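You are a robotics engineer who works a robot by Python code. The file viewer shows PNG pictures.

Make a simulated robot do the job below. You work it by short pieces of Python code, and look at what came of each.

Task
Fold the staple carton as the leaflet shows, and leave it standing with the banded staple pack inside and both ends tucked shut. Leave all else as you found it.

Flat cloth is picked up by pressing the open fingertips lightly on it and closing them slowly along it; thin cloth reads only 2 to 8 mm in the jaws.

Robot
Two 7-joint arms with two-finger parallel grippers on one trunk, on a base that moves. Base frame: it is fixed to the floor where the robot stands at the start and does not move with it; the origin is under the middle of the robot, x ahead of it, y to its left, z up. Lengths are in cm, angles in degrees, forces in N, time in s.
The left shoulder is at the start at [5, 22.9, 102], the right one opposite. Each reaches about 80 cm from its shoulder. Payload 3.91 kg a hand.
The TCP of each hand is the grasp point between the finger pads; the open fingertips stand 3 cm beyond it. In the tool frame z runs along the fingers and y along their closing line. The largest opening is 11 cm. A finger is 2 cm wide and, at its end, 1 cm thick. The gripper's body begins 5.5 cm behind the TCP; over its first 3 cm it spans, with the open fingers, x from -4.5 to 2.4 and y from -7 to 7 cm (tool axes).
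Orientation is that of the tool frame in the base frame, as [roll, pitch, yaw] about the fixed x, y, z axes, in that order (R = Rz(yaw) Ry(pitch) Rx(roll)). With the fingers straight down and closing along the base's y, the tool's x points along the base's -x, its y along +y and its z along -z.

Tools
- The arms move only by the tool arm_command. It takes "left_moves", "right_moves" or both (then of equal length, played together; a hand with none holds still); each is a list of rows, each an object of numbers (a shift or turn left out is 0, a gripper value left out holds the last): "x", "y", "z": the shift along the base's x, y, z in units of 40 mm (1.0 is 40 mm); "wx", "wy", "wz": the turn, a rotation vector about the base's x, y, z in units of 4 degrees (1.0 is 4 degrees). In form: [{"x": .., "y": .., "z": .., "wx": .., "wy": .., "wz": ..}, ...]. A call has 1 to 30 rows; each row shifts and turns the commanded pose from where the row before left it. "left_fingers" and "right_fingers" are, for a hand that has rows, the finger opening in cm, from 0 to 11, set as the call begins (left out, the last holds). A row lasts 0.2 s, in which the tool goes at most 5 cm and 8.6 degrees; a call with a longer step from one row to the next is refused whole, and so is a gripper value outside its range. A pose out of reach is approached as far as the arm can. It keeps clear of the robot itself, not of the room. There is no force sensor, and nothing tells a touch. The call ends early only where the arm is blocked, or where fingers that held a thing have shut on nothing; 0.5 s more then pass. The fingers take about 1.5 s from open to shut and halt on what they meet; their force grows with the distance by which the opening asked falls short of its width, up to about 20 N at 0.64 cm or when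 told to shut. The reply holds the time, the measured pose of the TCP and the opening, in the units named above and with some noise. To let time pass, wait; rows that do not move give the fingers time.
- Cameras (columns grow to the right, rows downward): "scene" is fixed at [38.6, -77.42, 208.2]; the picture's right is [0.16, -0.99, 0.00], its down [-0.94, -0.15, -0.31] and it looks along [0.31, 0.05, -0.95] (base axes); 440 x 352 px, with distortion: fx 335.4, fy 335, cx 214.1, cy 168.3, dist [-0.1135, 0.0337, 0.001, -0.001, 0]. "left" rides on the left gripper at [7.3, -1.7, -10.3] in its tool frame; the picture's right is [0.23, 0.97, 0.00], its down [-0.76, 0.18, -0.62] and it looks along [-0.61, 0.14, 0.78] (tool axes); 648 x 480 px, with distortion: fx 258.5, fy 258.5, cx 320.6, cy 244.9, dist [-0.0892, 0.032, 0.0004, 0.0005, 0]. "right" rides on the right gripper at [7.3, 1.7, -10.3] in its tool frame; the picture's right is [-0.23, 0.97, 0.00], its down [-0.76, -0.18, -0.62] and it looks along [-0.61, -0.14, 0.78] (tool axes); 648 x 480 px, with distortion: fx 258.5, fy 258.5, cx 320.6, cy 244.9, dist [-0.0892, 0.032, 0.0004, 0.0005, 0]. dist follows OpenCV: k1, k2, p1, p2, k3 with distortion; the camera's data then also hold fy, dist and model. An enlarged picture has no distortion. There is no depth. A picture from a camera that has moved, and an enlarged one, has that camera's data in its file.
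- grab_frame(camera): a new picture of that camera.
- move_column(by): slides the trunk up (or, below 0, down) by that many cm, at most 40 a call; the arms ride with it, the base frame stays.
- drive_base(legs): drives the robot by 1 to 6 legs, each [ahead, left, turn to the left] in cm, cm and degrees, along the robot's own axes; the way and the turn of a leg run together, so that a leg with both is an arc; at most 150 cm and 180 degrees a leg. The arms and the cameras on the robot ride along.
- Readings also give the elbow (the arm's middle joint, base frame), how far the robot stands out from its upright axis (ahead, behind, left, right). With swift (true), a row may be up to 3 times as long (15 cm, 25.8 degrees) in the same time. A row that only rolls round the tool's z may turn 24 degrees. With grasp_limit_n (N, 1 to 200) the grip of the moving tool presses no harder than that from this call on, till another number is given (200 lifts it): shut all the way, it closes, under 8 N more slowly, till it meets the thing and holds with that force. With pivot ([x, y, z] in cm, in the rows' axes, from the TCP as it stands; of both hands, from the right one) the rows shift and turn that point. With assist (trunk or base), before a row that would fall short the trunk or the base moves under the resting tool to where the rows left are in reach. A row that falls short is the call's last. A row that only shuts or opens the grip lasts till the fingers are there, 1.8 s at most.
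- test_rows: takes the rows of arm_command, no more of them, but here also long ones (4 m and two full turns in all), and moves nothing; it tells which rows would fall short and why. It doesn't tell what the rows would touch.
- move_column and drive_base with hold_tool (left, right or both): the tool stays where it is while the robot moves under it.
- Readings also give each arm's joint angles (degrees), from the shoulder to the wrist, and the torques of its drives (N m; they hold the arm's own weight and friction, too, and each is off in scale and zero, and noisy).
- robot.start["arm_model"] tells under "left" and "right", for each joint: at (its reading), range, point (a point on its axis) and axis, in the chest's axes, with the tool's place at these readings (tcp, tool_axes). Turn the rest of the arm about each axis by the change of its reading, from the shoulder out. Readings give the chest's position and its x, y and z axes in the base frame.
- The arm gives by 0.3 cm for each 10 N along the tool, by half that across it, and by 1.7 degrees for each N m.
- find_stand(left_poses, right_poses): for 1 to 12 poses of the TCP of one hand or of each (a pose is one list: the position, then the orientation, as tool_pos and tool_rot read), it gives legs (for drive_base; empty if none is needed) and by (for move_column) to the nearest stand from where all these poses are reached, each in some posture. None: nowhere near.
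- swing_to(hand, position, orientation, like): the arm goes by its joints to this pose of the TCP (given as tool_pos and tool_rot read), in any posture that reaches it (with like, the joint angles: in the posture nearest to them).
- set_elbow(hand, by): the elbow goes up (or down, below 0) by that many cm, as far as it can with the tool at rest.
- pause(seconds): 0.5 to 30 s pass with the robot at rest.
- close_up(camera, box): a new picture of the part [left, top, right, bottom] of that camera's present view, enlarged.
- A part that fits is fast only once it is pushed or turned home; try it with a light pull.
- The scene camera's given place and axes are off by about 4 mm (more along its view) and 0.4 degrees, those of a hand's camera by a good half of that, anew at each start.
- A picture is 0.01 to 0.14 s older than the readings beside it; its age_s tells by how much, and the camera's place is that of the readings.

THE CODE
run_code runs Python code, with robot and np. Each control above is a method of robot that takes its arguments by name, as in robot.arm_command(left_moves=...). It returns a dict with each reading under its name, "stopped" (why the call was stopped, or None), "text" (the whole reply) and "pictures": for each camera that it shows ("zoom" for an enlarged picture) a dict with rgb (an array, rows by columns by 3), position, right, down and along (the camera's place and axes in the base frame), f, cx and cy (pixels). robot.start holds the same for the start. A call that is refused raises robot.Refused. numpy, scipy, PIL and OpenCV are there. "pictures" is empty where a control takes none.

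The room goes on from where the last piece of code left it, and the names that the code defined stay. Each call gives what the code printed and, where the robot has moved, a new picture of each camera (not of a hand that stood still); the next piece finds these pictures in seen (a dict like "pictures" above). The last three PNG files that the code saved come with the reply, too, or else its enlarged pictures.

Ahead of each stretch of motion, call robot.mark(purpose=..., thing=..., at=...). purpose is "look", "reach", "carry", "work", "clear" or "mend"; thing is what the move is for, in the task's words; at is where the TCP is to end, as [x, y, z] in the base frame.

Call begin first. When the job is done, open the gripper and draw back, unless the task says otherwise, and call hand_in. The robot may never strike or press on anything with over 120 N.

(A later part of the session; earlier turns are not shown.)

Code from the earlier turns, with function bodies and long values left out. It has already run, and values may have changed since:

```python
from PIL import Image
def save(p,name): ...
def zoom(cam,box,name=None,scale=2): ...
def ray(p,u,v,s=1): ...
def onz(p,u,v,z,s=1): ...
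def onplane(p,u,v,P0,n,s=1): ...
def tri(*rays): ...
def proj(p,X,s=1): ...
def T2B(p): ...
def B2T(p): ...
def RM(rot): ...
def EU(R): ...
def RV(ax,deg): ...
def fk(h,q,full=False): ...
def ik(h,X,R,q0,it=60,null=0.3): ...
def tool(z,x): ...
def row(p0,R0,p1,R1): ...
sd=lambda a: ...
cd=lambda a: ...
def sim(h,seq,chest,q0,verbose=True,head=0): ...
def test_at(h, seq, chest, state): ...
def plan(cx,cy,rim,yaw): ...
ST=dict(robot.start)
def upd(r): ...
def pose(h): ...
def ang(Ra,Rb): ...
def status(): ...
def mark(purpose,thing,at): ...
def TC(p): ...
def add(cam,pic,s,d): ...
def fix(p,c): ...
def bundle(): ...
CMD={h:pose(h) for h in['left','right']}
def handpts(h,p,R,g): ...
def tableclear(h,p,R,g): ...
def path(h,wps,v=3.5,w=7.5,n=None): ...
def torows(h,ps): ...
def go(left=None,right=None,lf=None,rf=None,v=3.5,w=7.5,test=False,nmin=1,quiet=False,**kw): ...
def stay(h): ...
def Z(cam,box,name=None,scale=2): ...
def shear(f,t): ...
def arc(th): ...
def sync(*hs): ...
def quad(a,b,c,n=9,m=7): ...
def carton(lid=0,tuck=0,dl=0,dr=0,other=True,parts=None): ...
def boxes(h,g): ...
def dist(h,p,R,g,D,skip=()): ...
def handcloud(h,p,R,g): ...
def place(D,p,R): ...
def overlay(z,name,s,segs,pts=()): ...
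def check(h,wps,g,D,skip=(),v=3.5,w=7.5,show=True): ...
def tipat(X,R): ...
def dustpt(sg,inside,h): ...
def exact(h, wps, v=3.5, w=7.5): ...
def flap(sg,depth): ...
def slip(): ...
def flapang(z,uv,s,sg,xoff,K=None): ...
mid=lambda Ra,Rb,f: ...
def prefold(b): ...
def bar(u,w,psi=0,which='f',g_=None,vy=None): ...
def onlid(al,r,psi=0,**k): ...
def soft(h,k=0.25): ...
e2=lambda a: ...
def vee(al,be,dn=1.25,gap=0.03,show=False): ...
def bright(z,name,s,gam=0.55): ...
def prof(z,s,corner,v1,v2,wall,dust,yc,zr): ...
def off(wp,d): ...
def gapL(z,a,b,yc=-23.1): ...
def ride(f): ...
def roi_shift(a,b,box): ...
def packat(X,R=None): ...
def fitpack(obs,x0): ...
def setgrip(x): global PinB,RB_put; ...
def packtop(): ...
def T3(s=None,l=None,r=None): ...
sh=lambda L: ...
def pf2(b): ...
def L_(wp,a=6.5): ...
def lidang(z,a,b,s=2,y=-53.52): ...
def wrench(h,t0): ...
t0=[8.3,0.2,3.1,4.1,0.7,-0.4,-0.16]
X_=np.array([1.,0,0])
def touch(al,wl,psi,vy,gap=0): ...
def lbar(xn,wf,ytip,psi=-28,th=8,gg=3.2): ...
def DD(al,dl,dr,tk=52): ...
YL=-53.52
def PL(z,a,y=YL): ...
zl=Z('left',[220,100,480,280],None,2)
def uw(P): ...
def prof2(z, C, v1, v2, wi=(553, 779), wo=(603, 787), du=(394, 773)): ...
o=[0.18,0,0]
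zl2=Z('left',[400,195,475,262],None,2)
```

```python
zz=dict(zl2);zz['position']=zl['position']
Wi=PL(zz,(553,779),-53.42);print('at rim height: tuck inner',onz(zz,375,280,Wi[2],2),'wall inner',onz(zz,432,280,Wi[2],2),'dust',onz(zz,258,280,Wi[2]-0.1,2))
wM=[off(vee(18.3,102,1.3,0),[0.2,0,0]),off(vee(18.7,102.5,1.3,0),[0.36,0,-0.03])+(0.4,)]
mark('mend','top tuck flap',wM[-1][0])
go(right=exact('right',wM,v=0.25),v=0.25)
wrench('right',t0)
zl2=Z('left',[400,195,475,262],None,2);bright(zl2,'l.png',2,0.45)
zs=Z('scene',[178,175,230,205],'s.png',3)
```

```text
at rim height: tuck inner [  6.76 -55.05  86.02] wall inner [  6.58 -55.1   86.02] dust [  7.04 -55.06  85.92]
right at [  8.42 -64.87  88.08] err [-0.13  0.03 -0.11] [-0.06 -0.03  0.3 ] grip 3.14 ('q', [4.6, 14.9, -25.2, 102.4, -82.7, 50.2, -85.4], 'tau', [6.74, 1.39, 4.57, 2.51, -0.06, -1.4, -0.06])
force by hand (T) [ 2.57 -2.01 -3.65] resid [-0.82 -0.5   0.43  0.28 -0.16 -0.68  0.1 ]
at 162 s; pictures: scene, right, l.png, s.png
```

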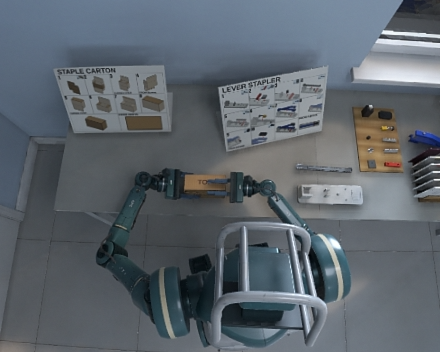

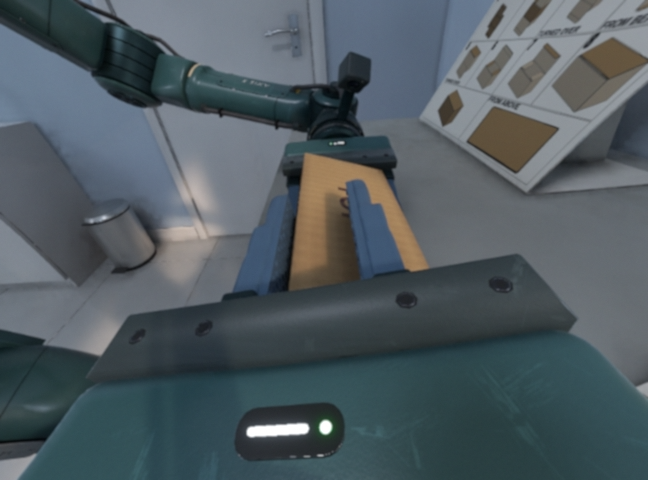

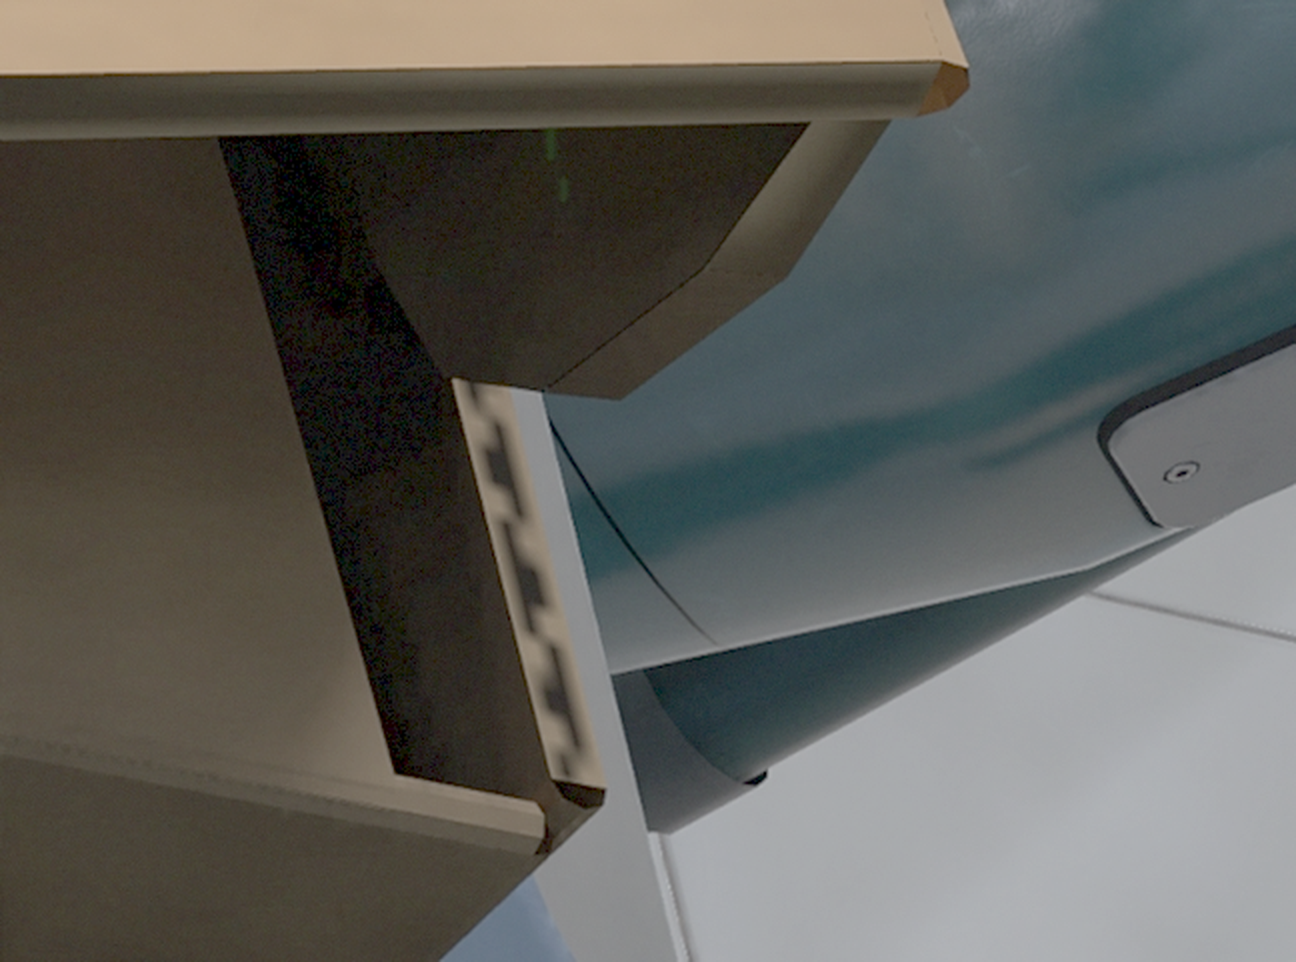

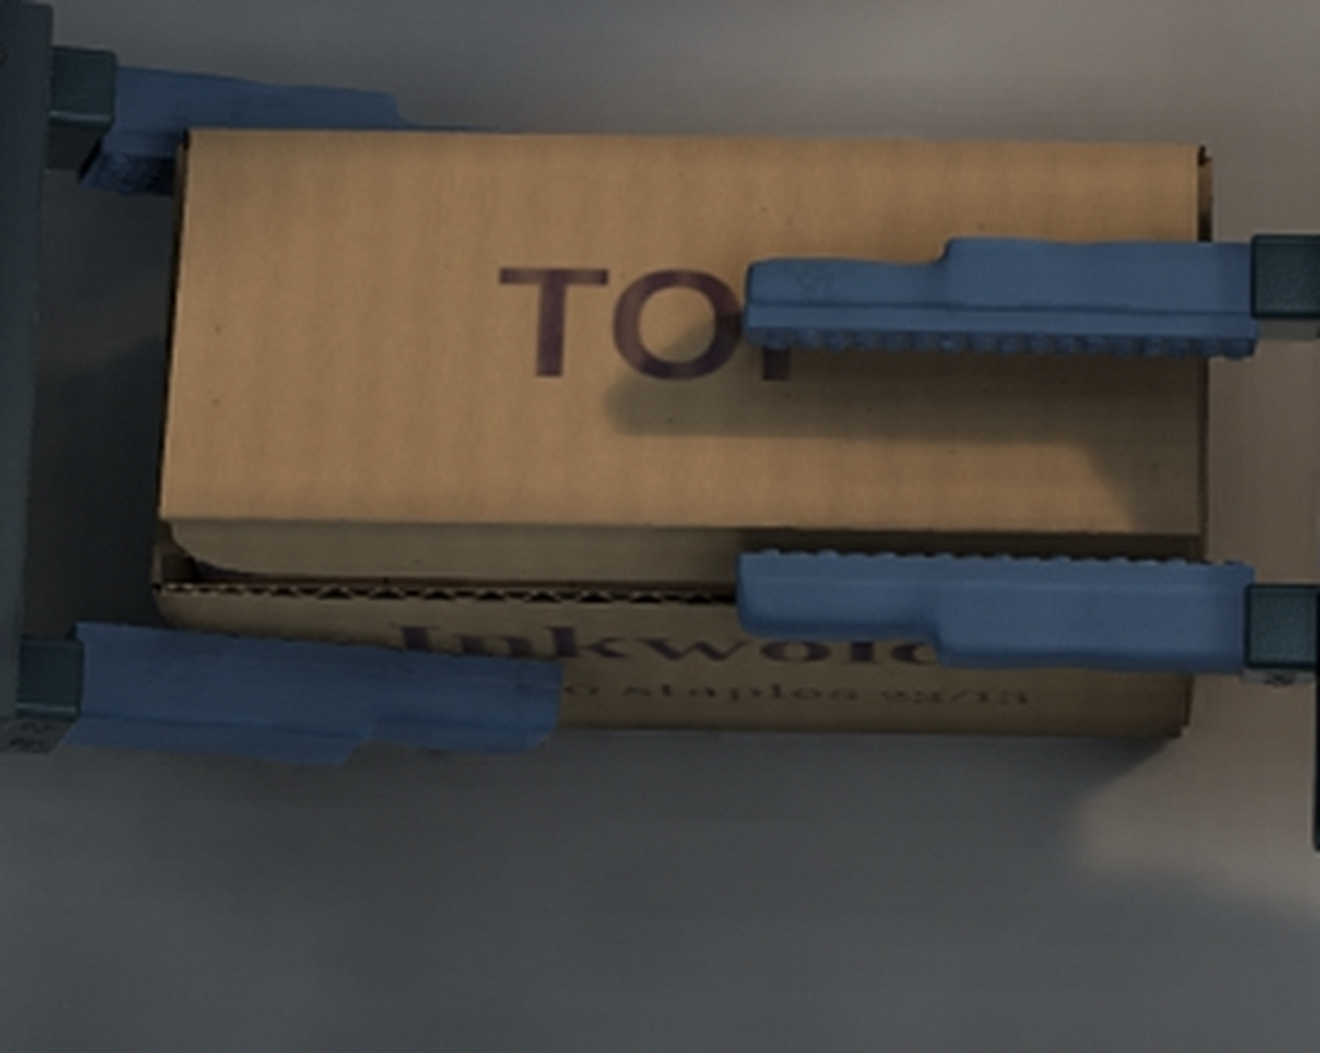

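```python
prof2(zl2,(932,88),[(707,270),(788,276)],[(541,391),(622,400)])
```

```text
wall in [6.91 0.01] out [7.04 0.02] dust [ 6.57 -0.12] C [6.4  2.18] alpha 18.810126301211564 v1 [array([6.36, 1.53]), array([6.53, 1.57])] v2 [array([6.38, 0.93]), array([6.57, 0.96])] dir -86.52476722326995 tip [6.52 0.23]
at 162 s; pictures: none, as the robot has not moved
```

```python
mark('work','top lid and tuck flap',onlid(0,6.3,-2)[0])
o=[0.36,0,-0.03]
go(right=[off(vee(16.5,102.7,1.3,0),o),off(vee(14.5,102,1.3,0),o),off(vee(12,99.5,1.25,0),[0.33,0,-0.03])],v=0.22)
wrench('right',t0)
zl2=Z('left',[400,195,475,262],None,2);bright(zl2,'l.png',2,0.45)
zs=Z('scene',[178,175,230,205],'s.png',3)
```

```text
right at [  8.19 -64.74  87.56] err [-0.08  0.16 -0.04] [-0.1  -0.19  0.09] grip 3.15 ('q', [3.9, 14.5, -25.1, 101.9, -82.7, 50.2, -92.5], 'tau', [5.88, -0.52, 3.43, 3.56, 0.16, -0.87, -0.16])
force by hand (T) [-0.75  0.53 -2.39] resid [-1.42 -1.1   0.99  0.31 -0.22 -0.7  -0.  ]
at 163 s; pictures: scene, right, l.png, s.png
```

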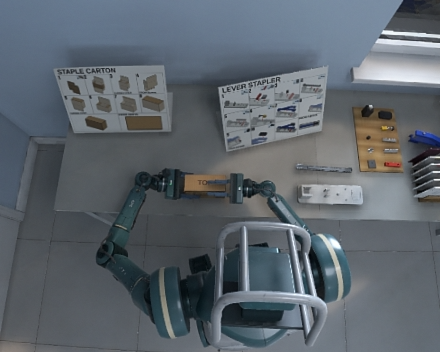

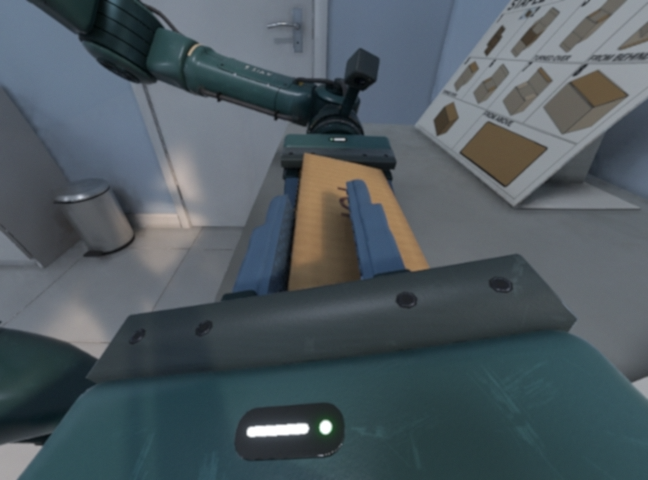

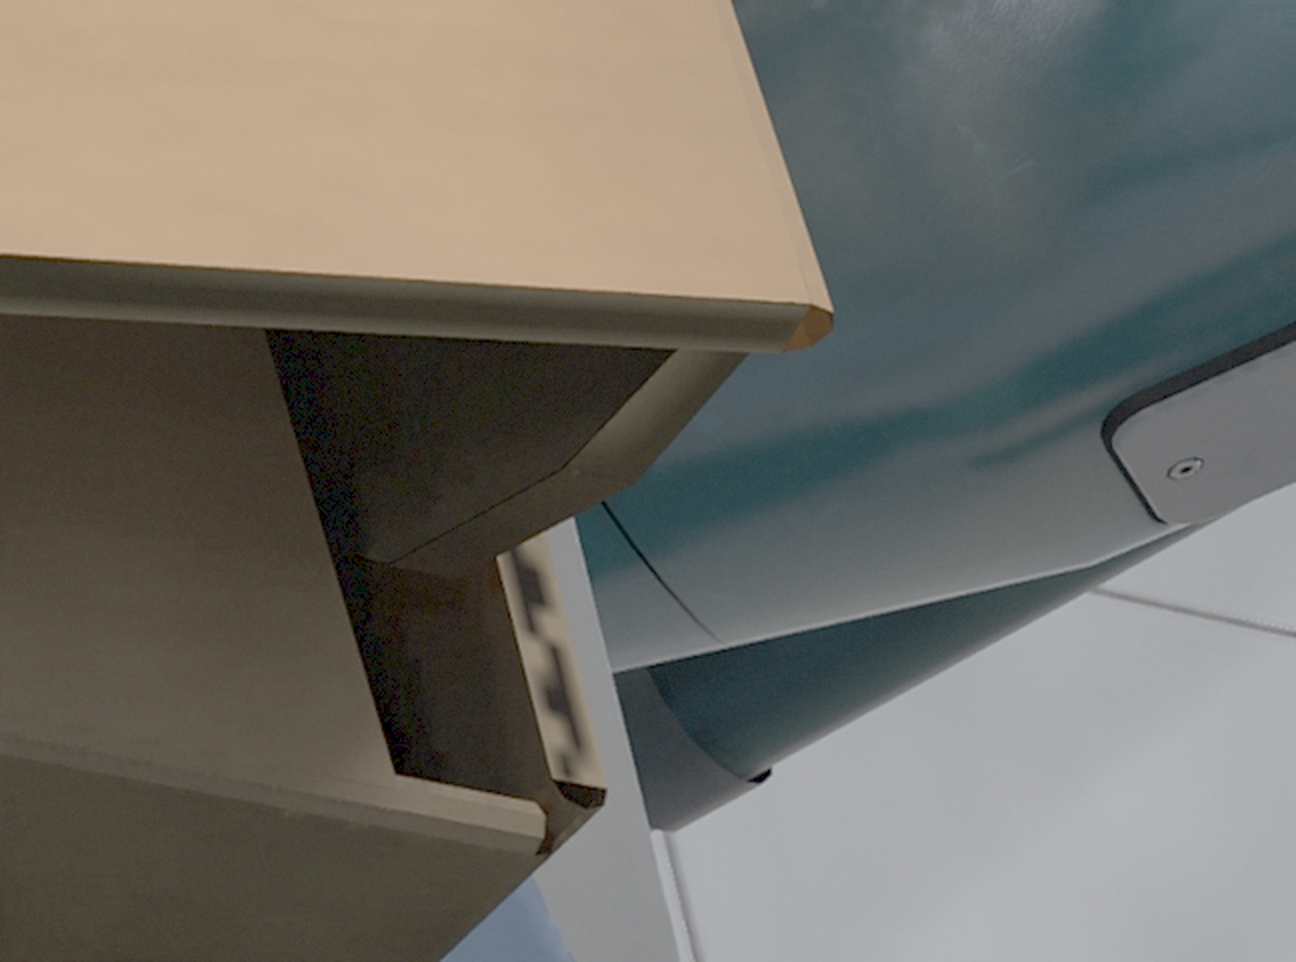

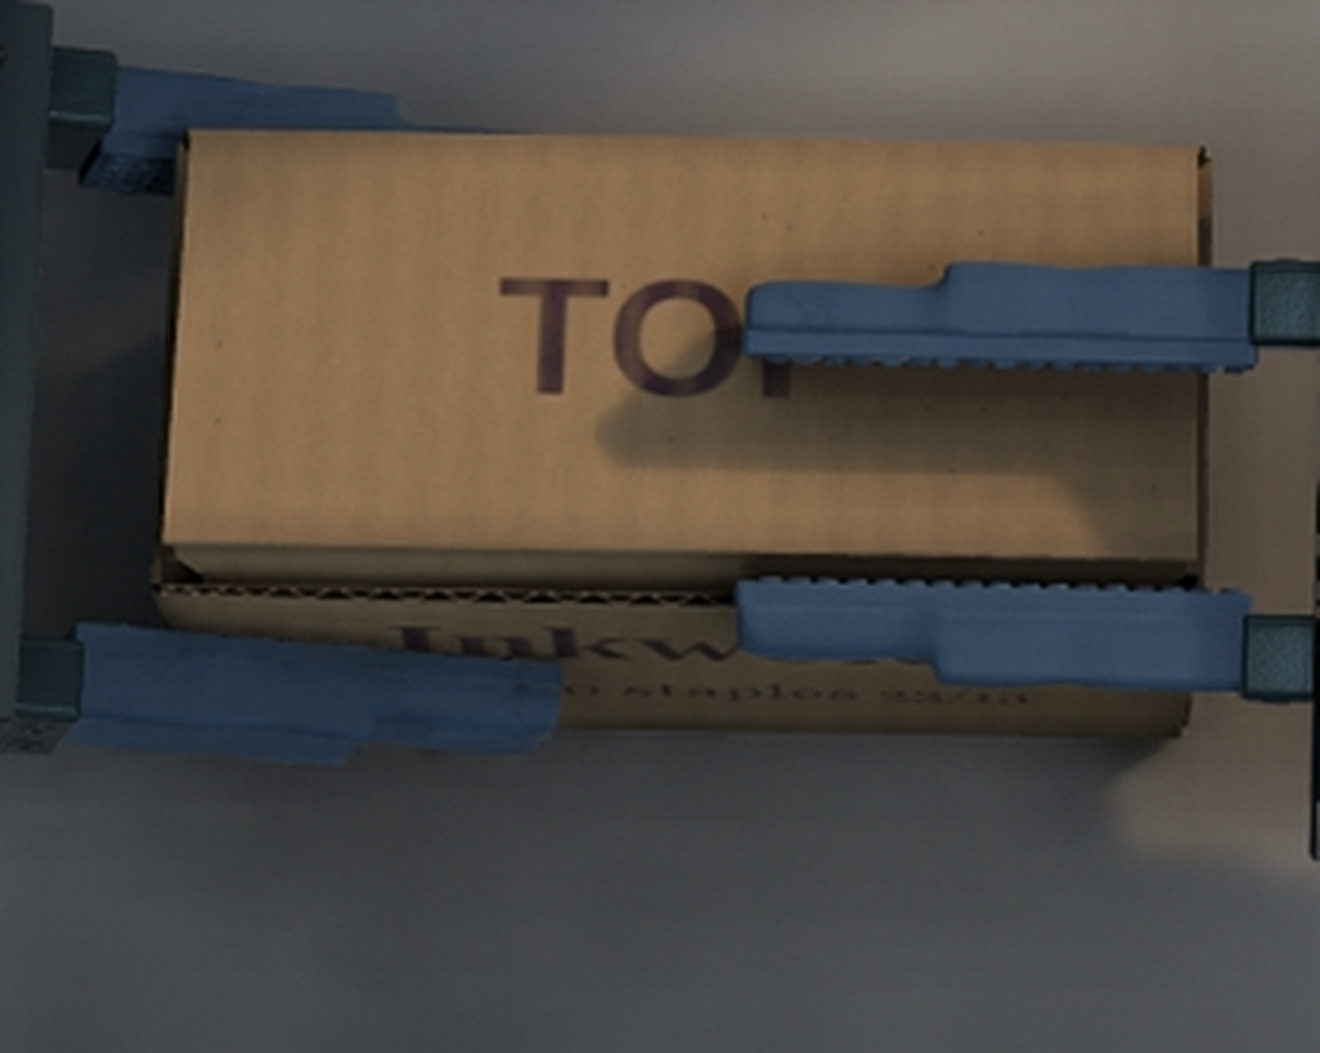

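```python
wP=[off(onlid(11.3,4.5,-13),[0.25,0,-0.05]),off(onlid(9,5.3,-8),[0.2,0,-0.06]),off(onlid(5,6.0,-4),[0.15,0,-0.08]),off(onlid(0,6.25,-2),[0.15,0,-0.15])+(0.6,)]
go(right=wP,v=0.45)
status();wrench('right',t0)
zl2=Z('left',[400,195,475,262],None,2);bright(zl2,'l.png',2,0.45)
zl3=Z('left',[220,100,480,280],None,2);bright(zl3,'l3.png',2,0.6)
zs=Z('scene',[178,175,230,205],'s.png',3)
```

```text
right at [  6.   -64.88  87.13] err [0.14 0.02 0.12] [ 0.01 -0.6  -0.1 ] grip 3.1 ('q', [0.7, 15.5, -26.4, 104.8, -83.1, 48.0, -81.6], 'tau', [1.53, 0.82, -0.49, 1.51, -0.15, 0.96, 0.16])
t 164.7 stopped None chest [-30.28 -75.75 114.86] [ 0.02 -0.02 13.24]
left [  9.79 -56.02  82.57] z [-0.   -0.96 -0.27] x [-0.   -0.27  0.96] grip 7.17 q [38.5, 37.6, -56.8, 74.0, -49.0, 72.1, -99.2] tau [12.57, 1.87, 5.21, 4.88, 1.17, -0.03, 0.09]
right [  6.   -64.88  87.13] z [0. 1. 0.] x [-0.05 -0.    1.  ] grip 3.1 q [0.7, 15.5, -26.4, 104.8, -83.1, 48.0, -81.6] tau [1.53, 0.82, -0.49, 1.51, -0.15, 0.96, 0.16]
force by hand (T) [-9.13  0.39 -9.2 ] resid [-1.3  -0.98  0.82  0.14  0.18 -0.68  0.32]
at 165 s; pictures: scene, right, l.png, l3.png, s.png
```

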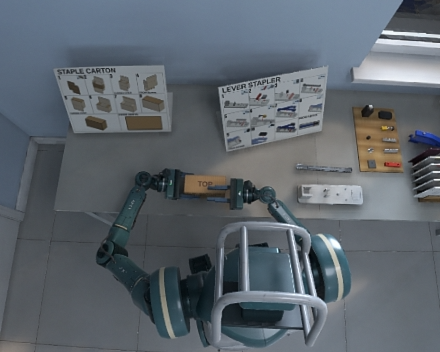

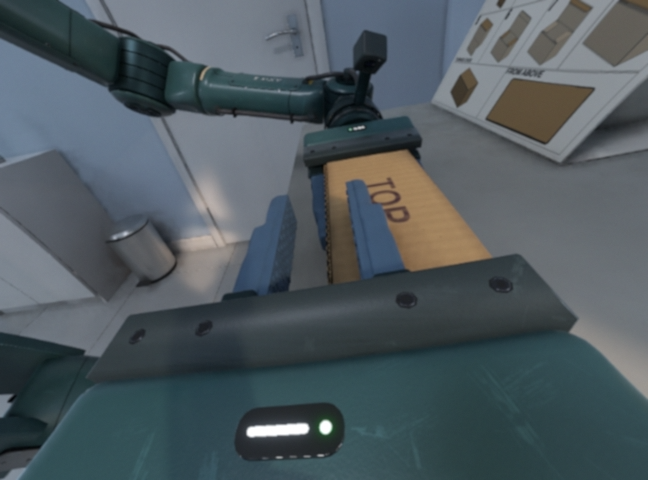

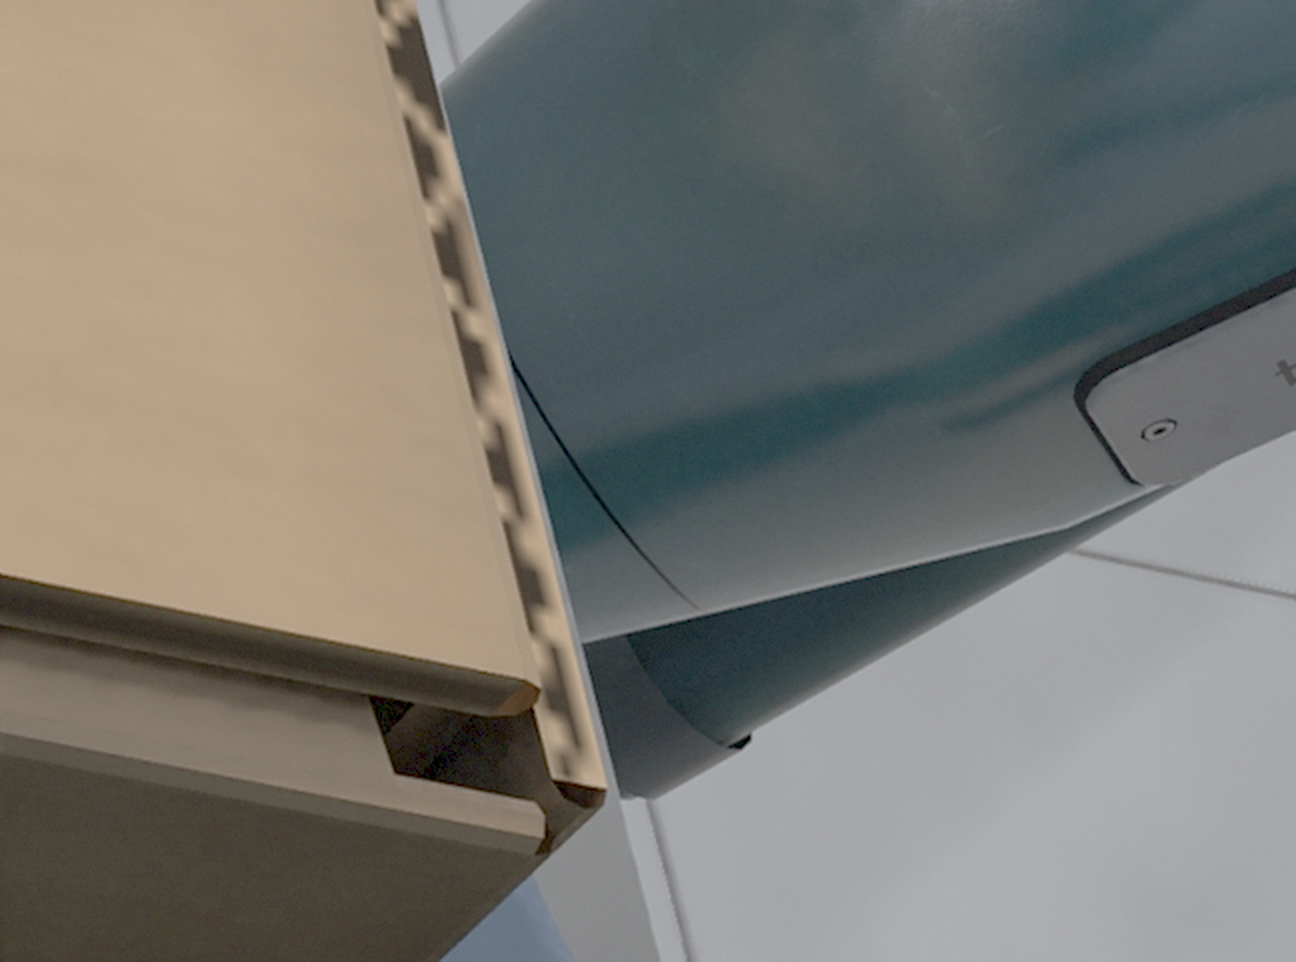

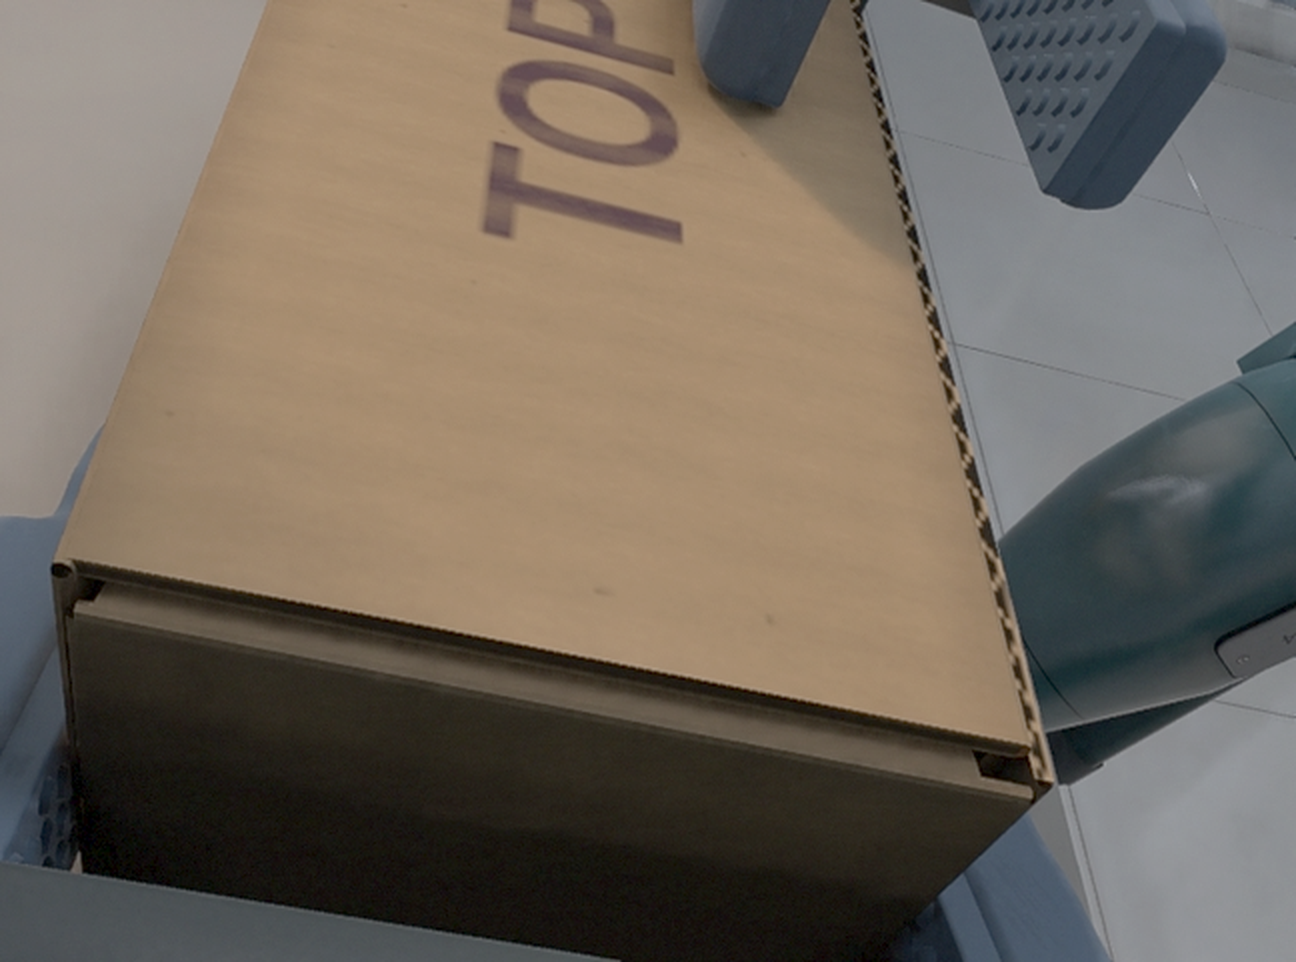

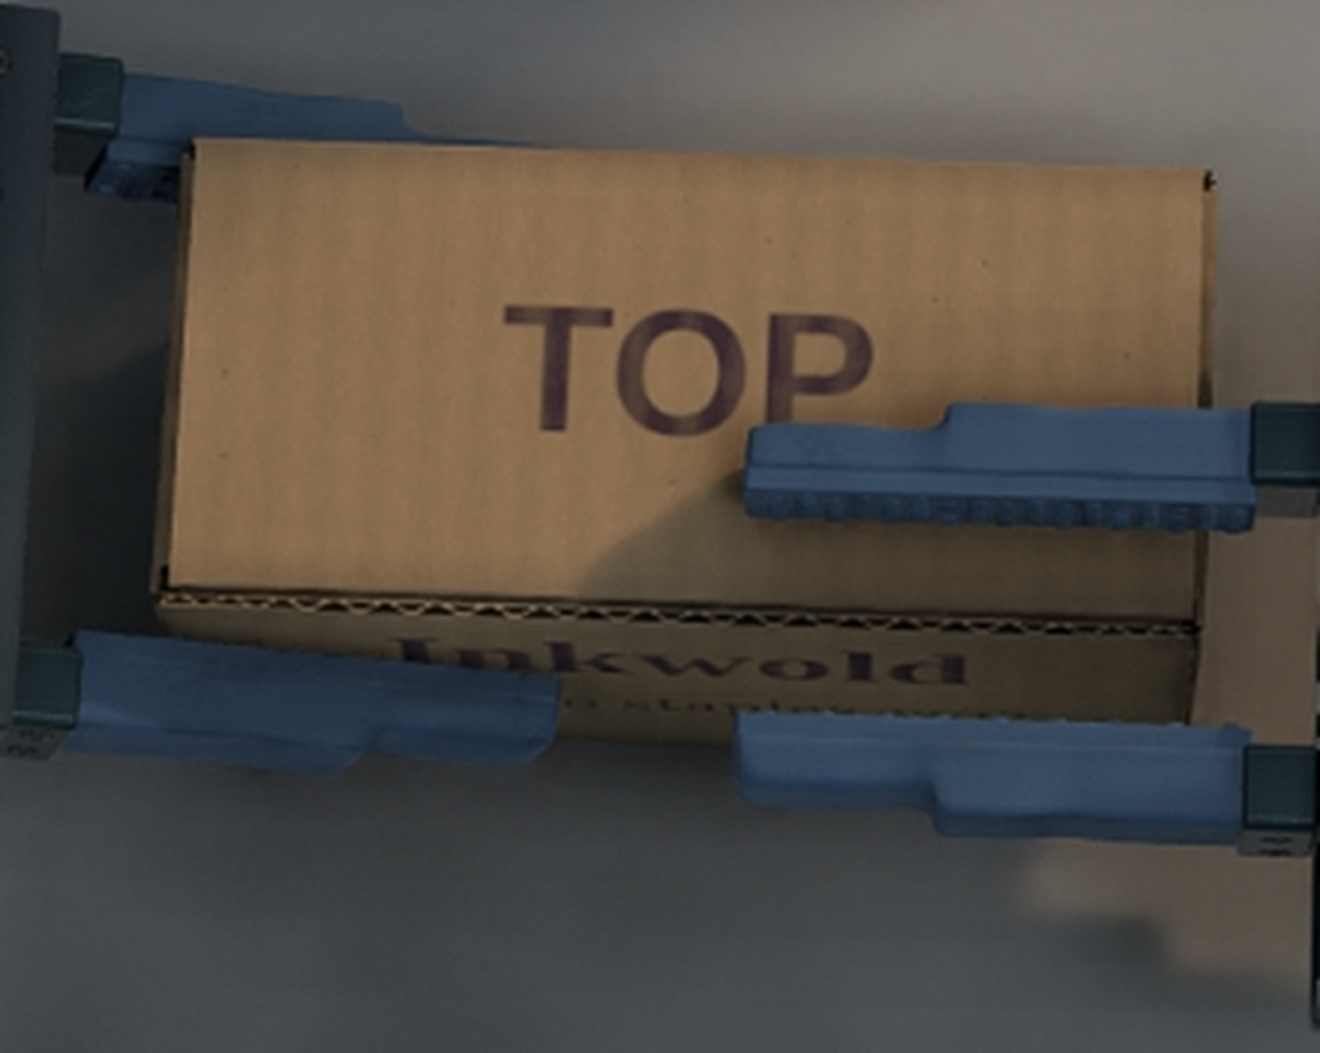

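```python
def flush(z,h,c,s0,s1):
    A=PL(z,h);B=PL(z,c);S0=PL(z,s0,-53.35);S1=PL(z,s1,-53.35)
    a=np.degrees(np.arctan2(B[2]-A[2],A[0]-B[0]));b=np.degrees(np.arctan2(S1[2]-S0[2],S0[0]-S1[0]))
    print(A,B,S0,S1,'lid',a,'rim',b,'rel',a-b)
flush(zl3,(62,569),(1020,750),(75,614),(1030,799))
print('top edges');flush(zl3,(74,560),(1022,744),(75,614),(1030,799))
```

```text
[ 13.38 -53.52  85.93] [  6.63 -53.52  85.95] [ 13.27 -53.35  85.71] [  6.38 -53.35  85.63] lid 0.172727253409211 rim -0.6957754772327236 rel 0.8685027306419346
top edges
[ 13.3  -53.52  86.03] [  6.65 -53.52  86.02] [ 13.27 -53.35  85.71] [  6.38 -53.35  85.63] lid -0.16020378300818533 rim -0.6957754772327236 rel 0.5355716942245383
at 165 s; pictures: none, as the robot has not moved
```

```python
pR,RR=CMD['right']
zl2a=zl2
go(right=[(pR+[0.22,0,-0.28],RR)],nmin=2)
wrench('right',t0)
zl2=Z('left',[400,195,475,262],None,2);bright(zl2,'l.png',2,0.45)
zl3=Z('left',[220,100,480,280],None,2);bright(zl3,'l3.png',2,0.6)
```

```text
right at [  6.05 -64.89  87.1 ] err [-0.03  0.01  0.37] [ 0.1 -0.9 -0.1] grip 3.03 ('q', [0.9, 15.4, -26.4, 104.5, -82.9, 48.1, -82.0], 'tau', [0.34, 1.82, 0.61, -1.38, -0.8, 0.55, 0.15])
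force by hand (T) [ -5.23   1.42 -14.98] resid [-1.68 -1.42  1.21  0.01  0.44 -0.56  0.31]
at 165 s; pictures: scene, l.png, l3.png
```

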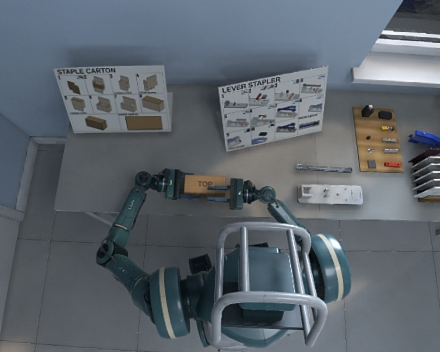

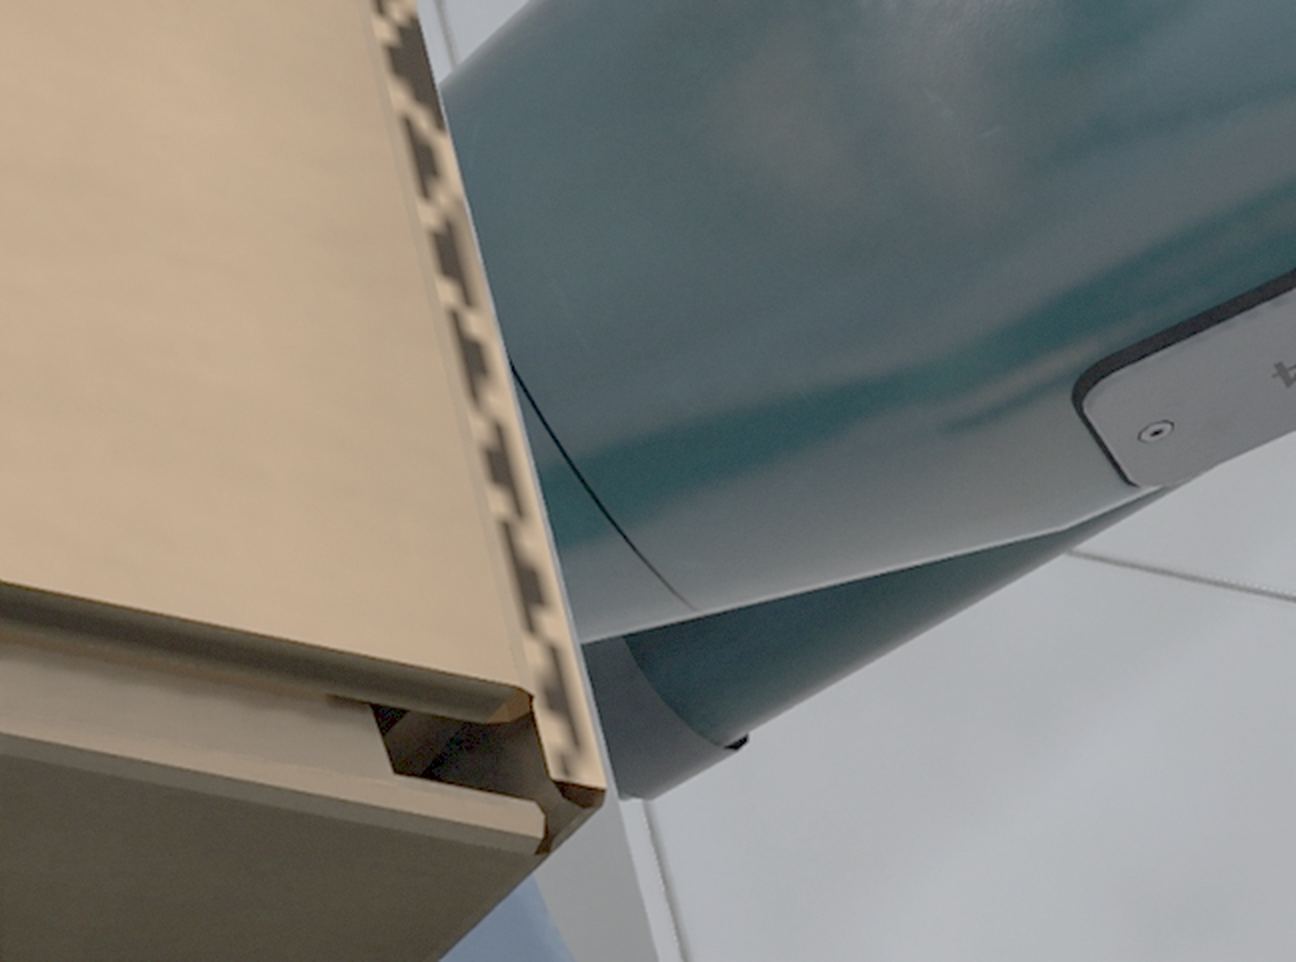

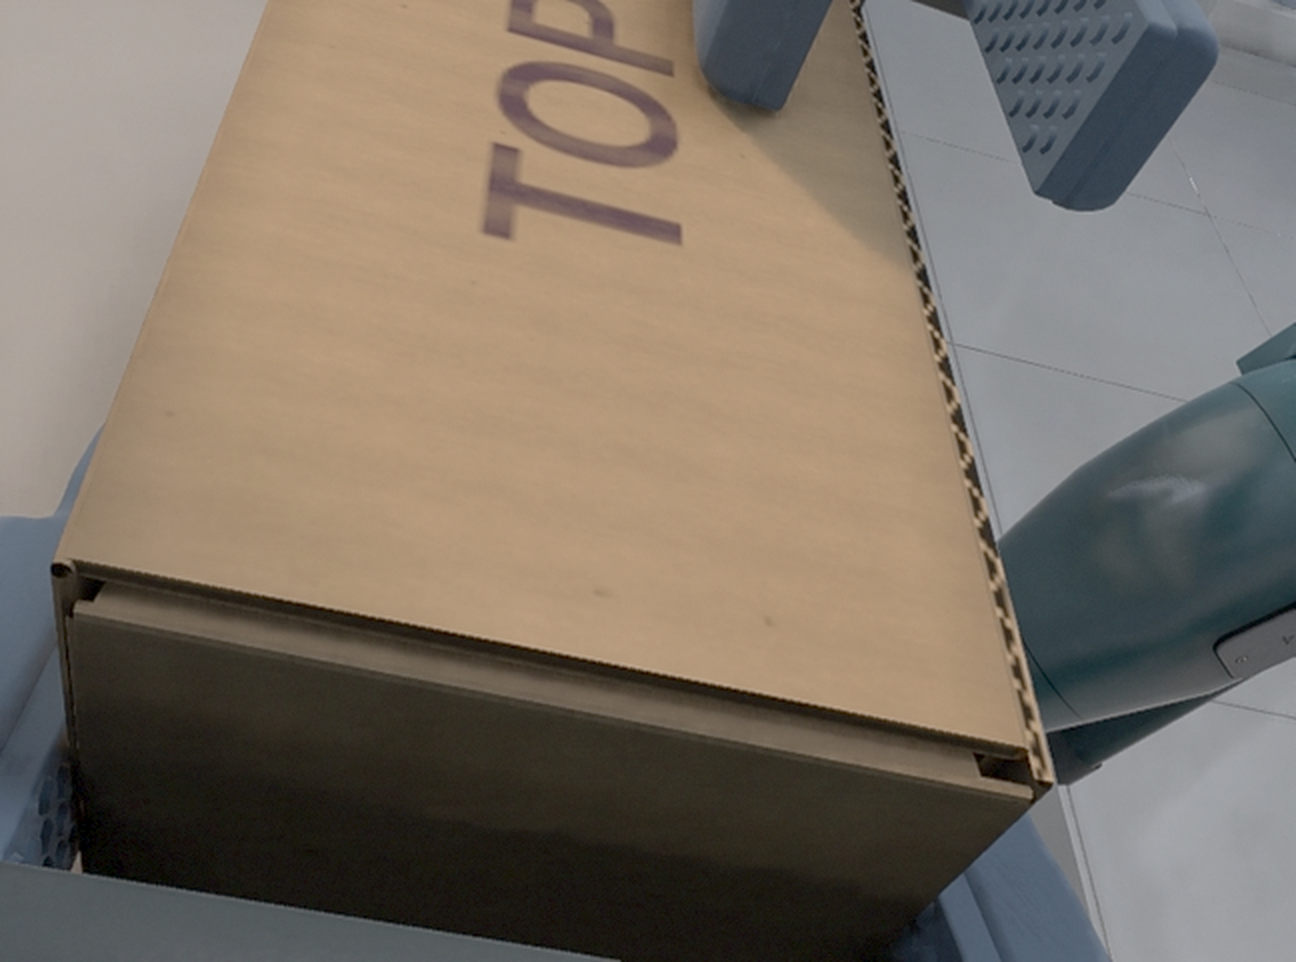

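```python
pR,RR=CMD['right']
wC=[(pR+[0.1,0,1.8],RR,0.35),(np.array([5.5,-69.5,93.5]),RR,0.8),(np.array([4.5,-77.0,96.0]),RV(X_,-12)@RR)]
print(go(right=wC,test=True))
mark('clear','staple carton',wC[-1][0])
go(right=wC)
status();print(B2T(ST['right_elbow']))
zl2=Z('left',[400,195,475,262],None,2);bright(zl2,'l.png',2,0.45)
zs=Z('scene',[178,175,230,205],'s.png',3)
```

```text
right 7 rows; table clearance [ 4.8  6.2  8.   9.8 11.6 13.4 14.8]
every row is in reach
True
right at [  4.67 -76.83  95.95] err [ 0.17  0.17 -0.05] [-0.32 -0.11  0.1 ] grip 3.0 ('q', [-3.8, 39.5, -11.5, 131.0, -84.4, 53.0, -53.4], 'tau', [4.12, 4.01, 3.98, 2.91, 0.73, -0.53, -0.15])
t 167.1 stopped None chest [-30.25 -75.7  114.83] [-0.01 -0.   13.24]
left [  9.9  -55.92  82.51] z [-0.   -0.96 -0.27] x [ 0.   -0.27  0.96] grip 7.17 q [38.6, 37.6, -56.8, 73.9, -48.9, 72.1, -98.9] tau [12.54, 2.54, 5.47, 5.39, 1.16, -0.15, -0.04]
right [  4.67 -76.83  95.95] z [-0.    0.98 -0.21] x [-0.04  0.21  0.98] grip 3.0 q [-3.8, 39.5, -11.5, 131.0, -84.4, 53.0, -53.4] tau [4.12, 4.01, 3.98, 2.91, 0.73, -0.53, -0.15]
[ -15.4  -115.57   90.48]
at 167 s; pictures: scene, right, l.png, s.png
```

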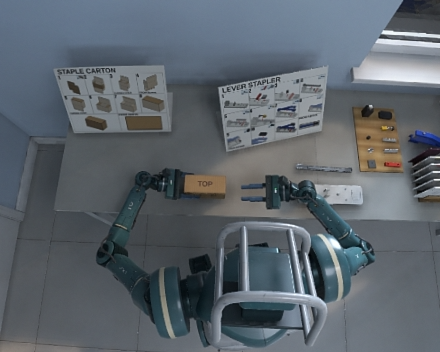

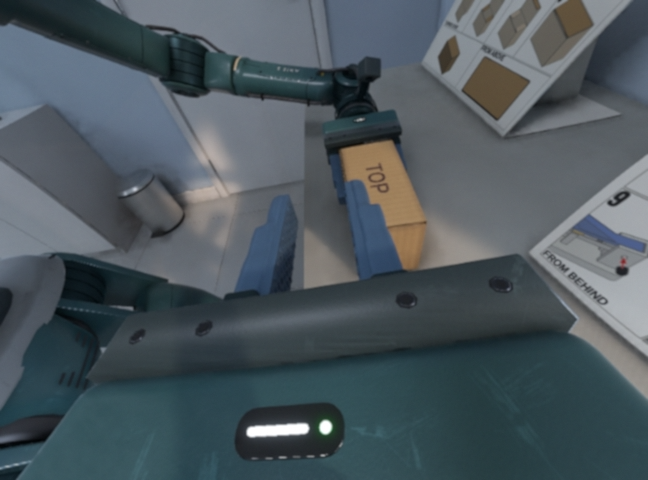

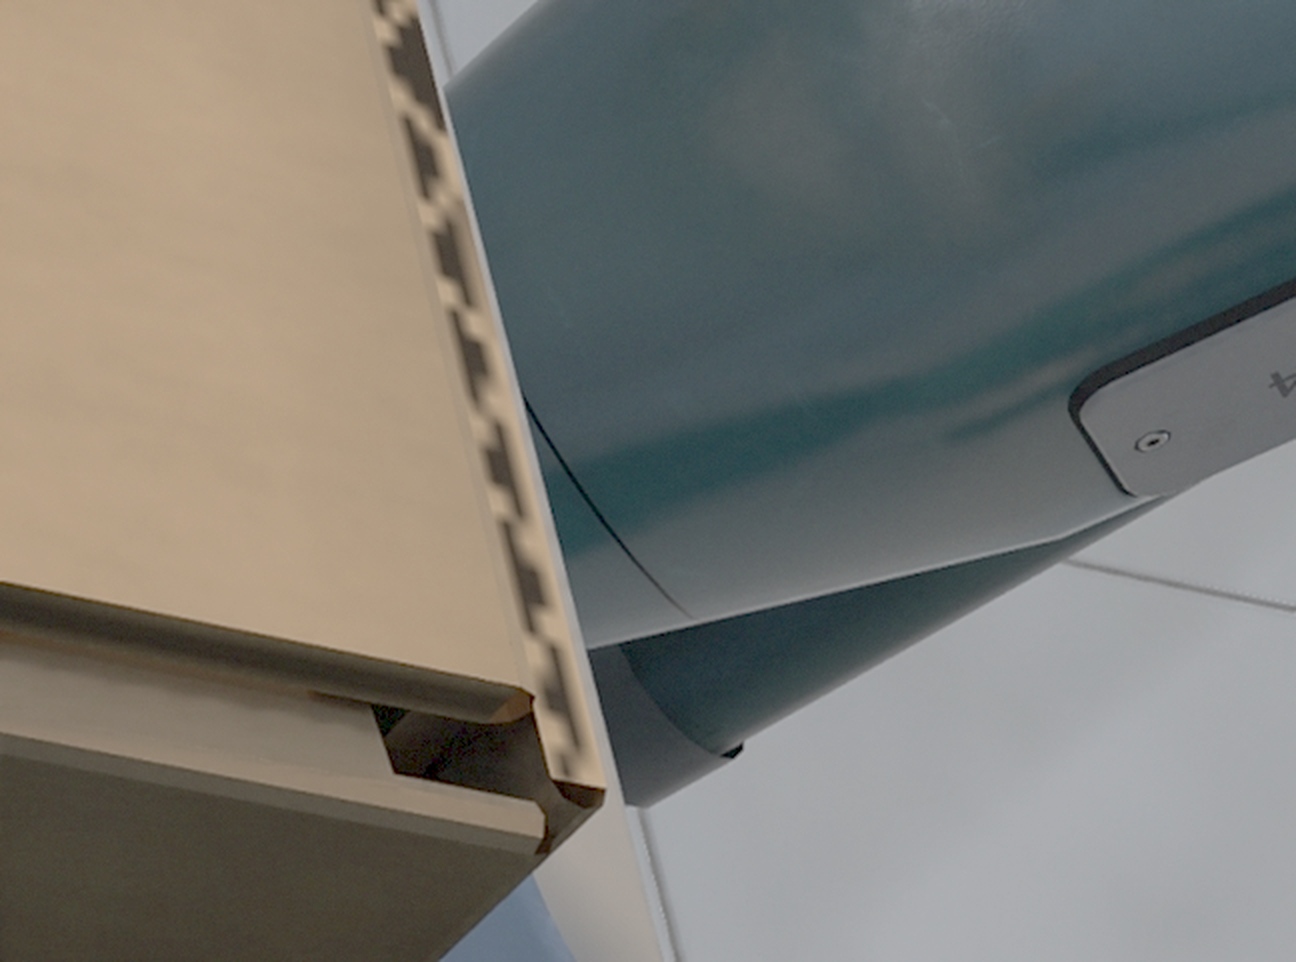

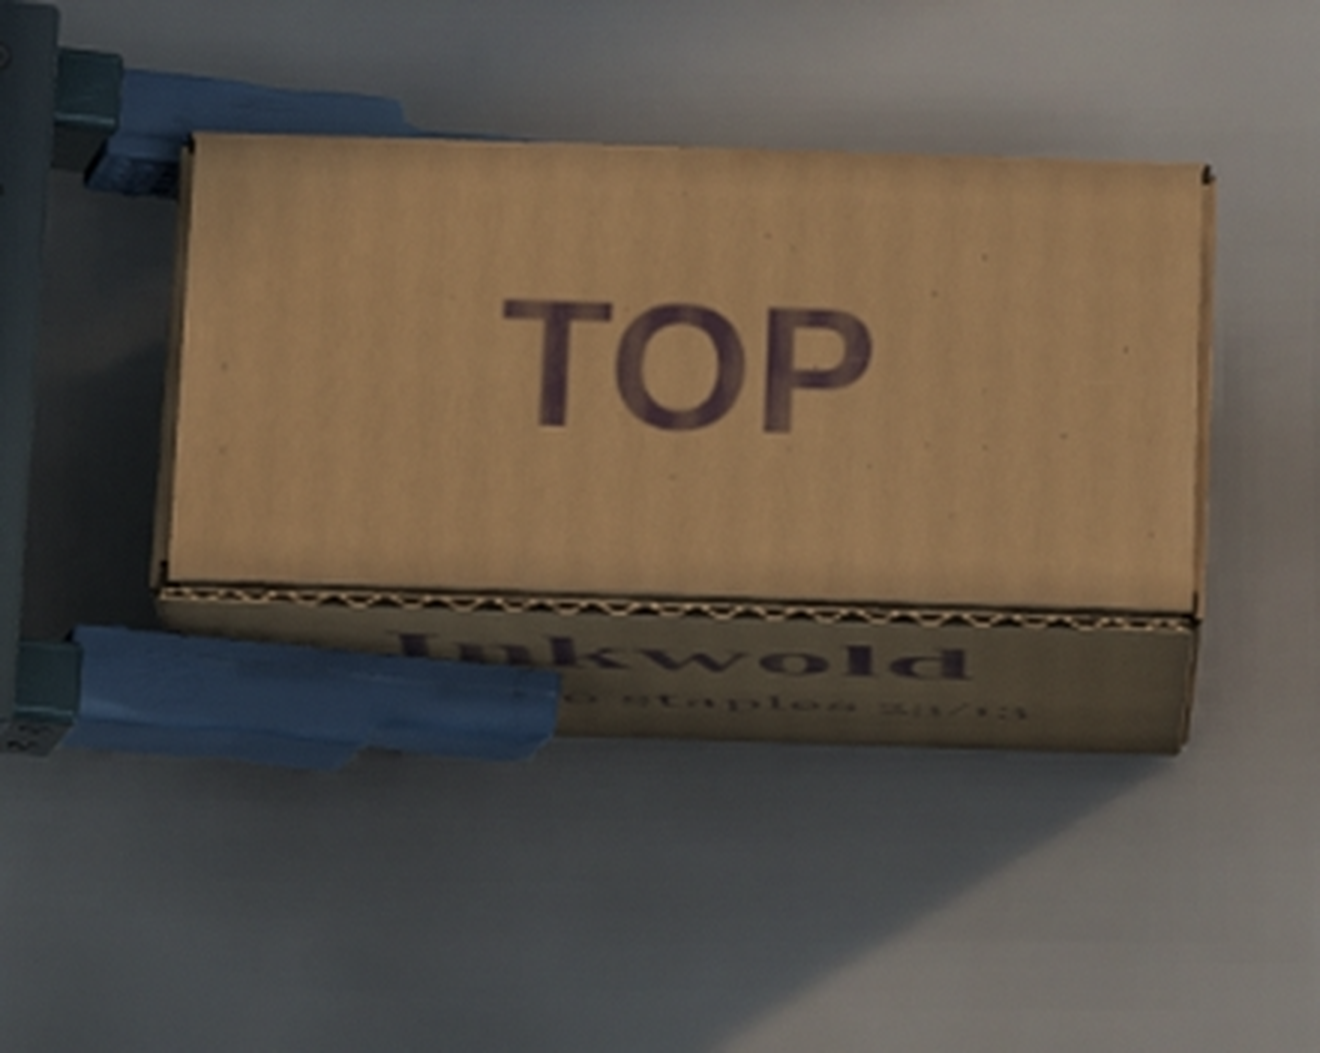

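```python
sync('left');pL,RL=CMD['left']
wE=[(pL+[0,0.1,0.05],RL,0.016),(pL+[0,7.0,2.5],RL,0.8),(np.array([8.0,-41.0,90.5]),RV(X_,5)@RL)]
print(go(left=wE,lf=9,test=True))
mark('clear','staple carton',wE[-1][0])
go(left=wE,lf=9.5)
status()
zl4=Z('left',[260,110,400,260],None,2);bright(zl4,'l.png',2,0.55)
zr4=Z('right',[320,120,460,280],None,2);bright(zr4,'r.png',2,0.8)
now=robot.grab_frame(camera='scene')['pictures']['scene']['rgb']
S0=robot.start['pictures']['scene']['rgb']
Image.fromarray(np.r_[S0[40:240],now[40:240]]).resize((1320,1200),Image.LANCZOS).save('cmp.png')
```

```text
left 8 rows; table clearance [ 1.8  1.8  2.5  3.4  4.3  6.3  8.3 10.3]
every row is in reach
True
left at [  8.05 -41.07  90.4 ] err [ 0.05 -0.07 -0.1 ] [0.1  0.54 0.36] grip 9.47 ('q', [45.9, 53.4, -52.7, 72.1, -43.5, 88.3, -97.6], 'tau', [11.98, 4.4, 5.18, 3.97, 0.99, 0.41, 0.02])
t 169.4 stopped None chest [-30.28 -75.93 114.86] [ 0.    0.01 13.24]
left [  8.05 -41.07  90.4 ] z [ 0.   -0.94 -0.34] x [ 0.   -0.34  0.94] grip 9.47 q [45.9, 53.4, -52.7, 72.1, -43.5, 88.3, -97.6] tau [11.98, 4.4, 5.18, 3.97, 0.99, 0.41, 0.02]
right [  4.7 -76.8  95.9] z [-0.    0.98 -0.21] x [-0.04  0.21  0.98] grip 3.0 q [-3.8, 39.4, -11.6, 130.8, -84.3, 53.0, -53.7] tau [4.63, 4.21, 3.97, 3.4, 0.61, -0.57, -0.09]
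at 169 s; pictures: scene, left, l.png, r.png, cmp.png
```

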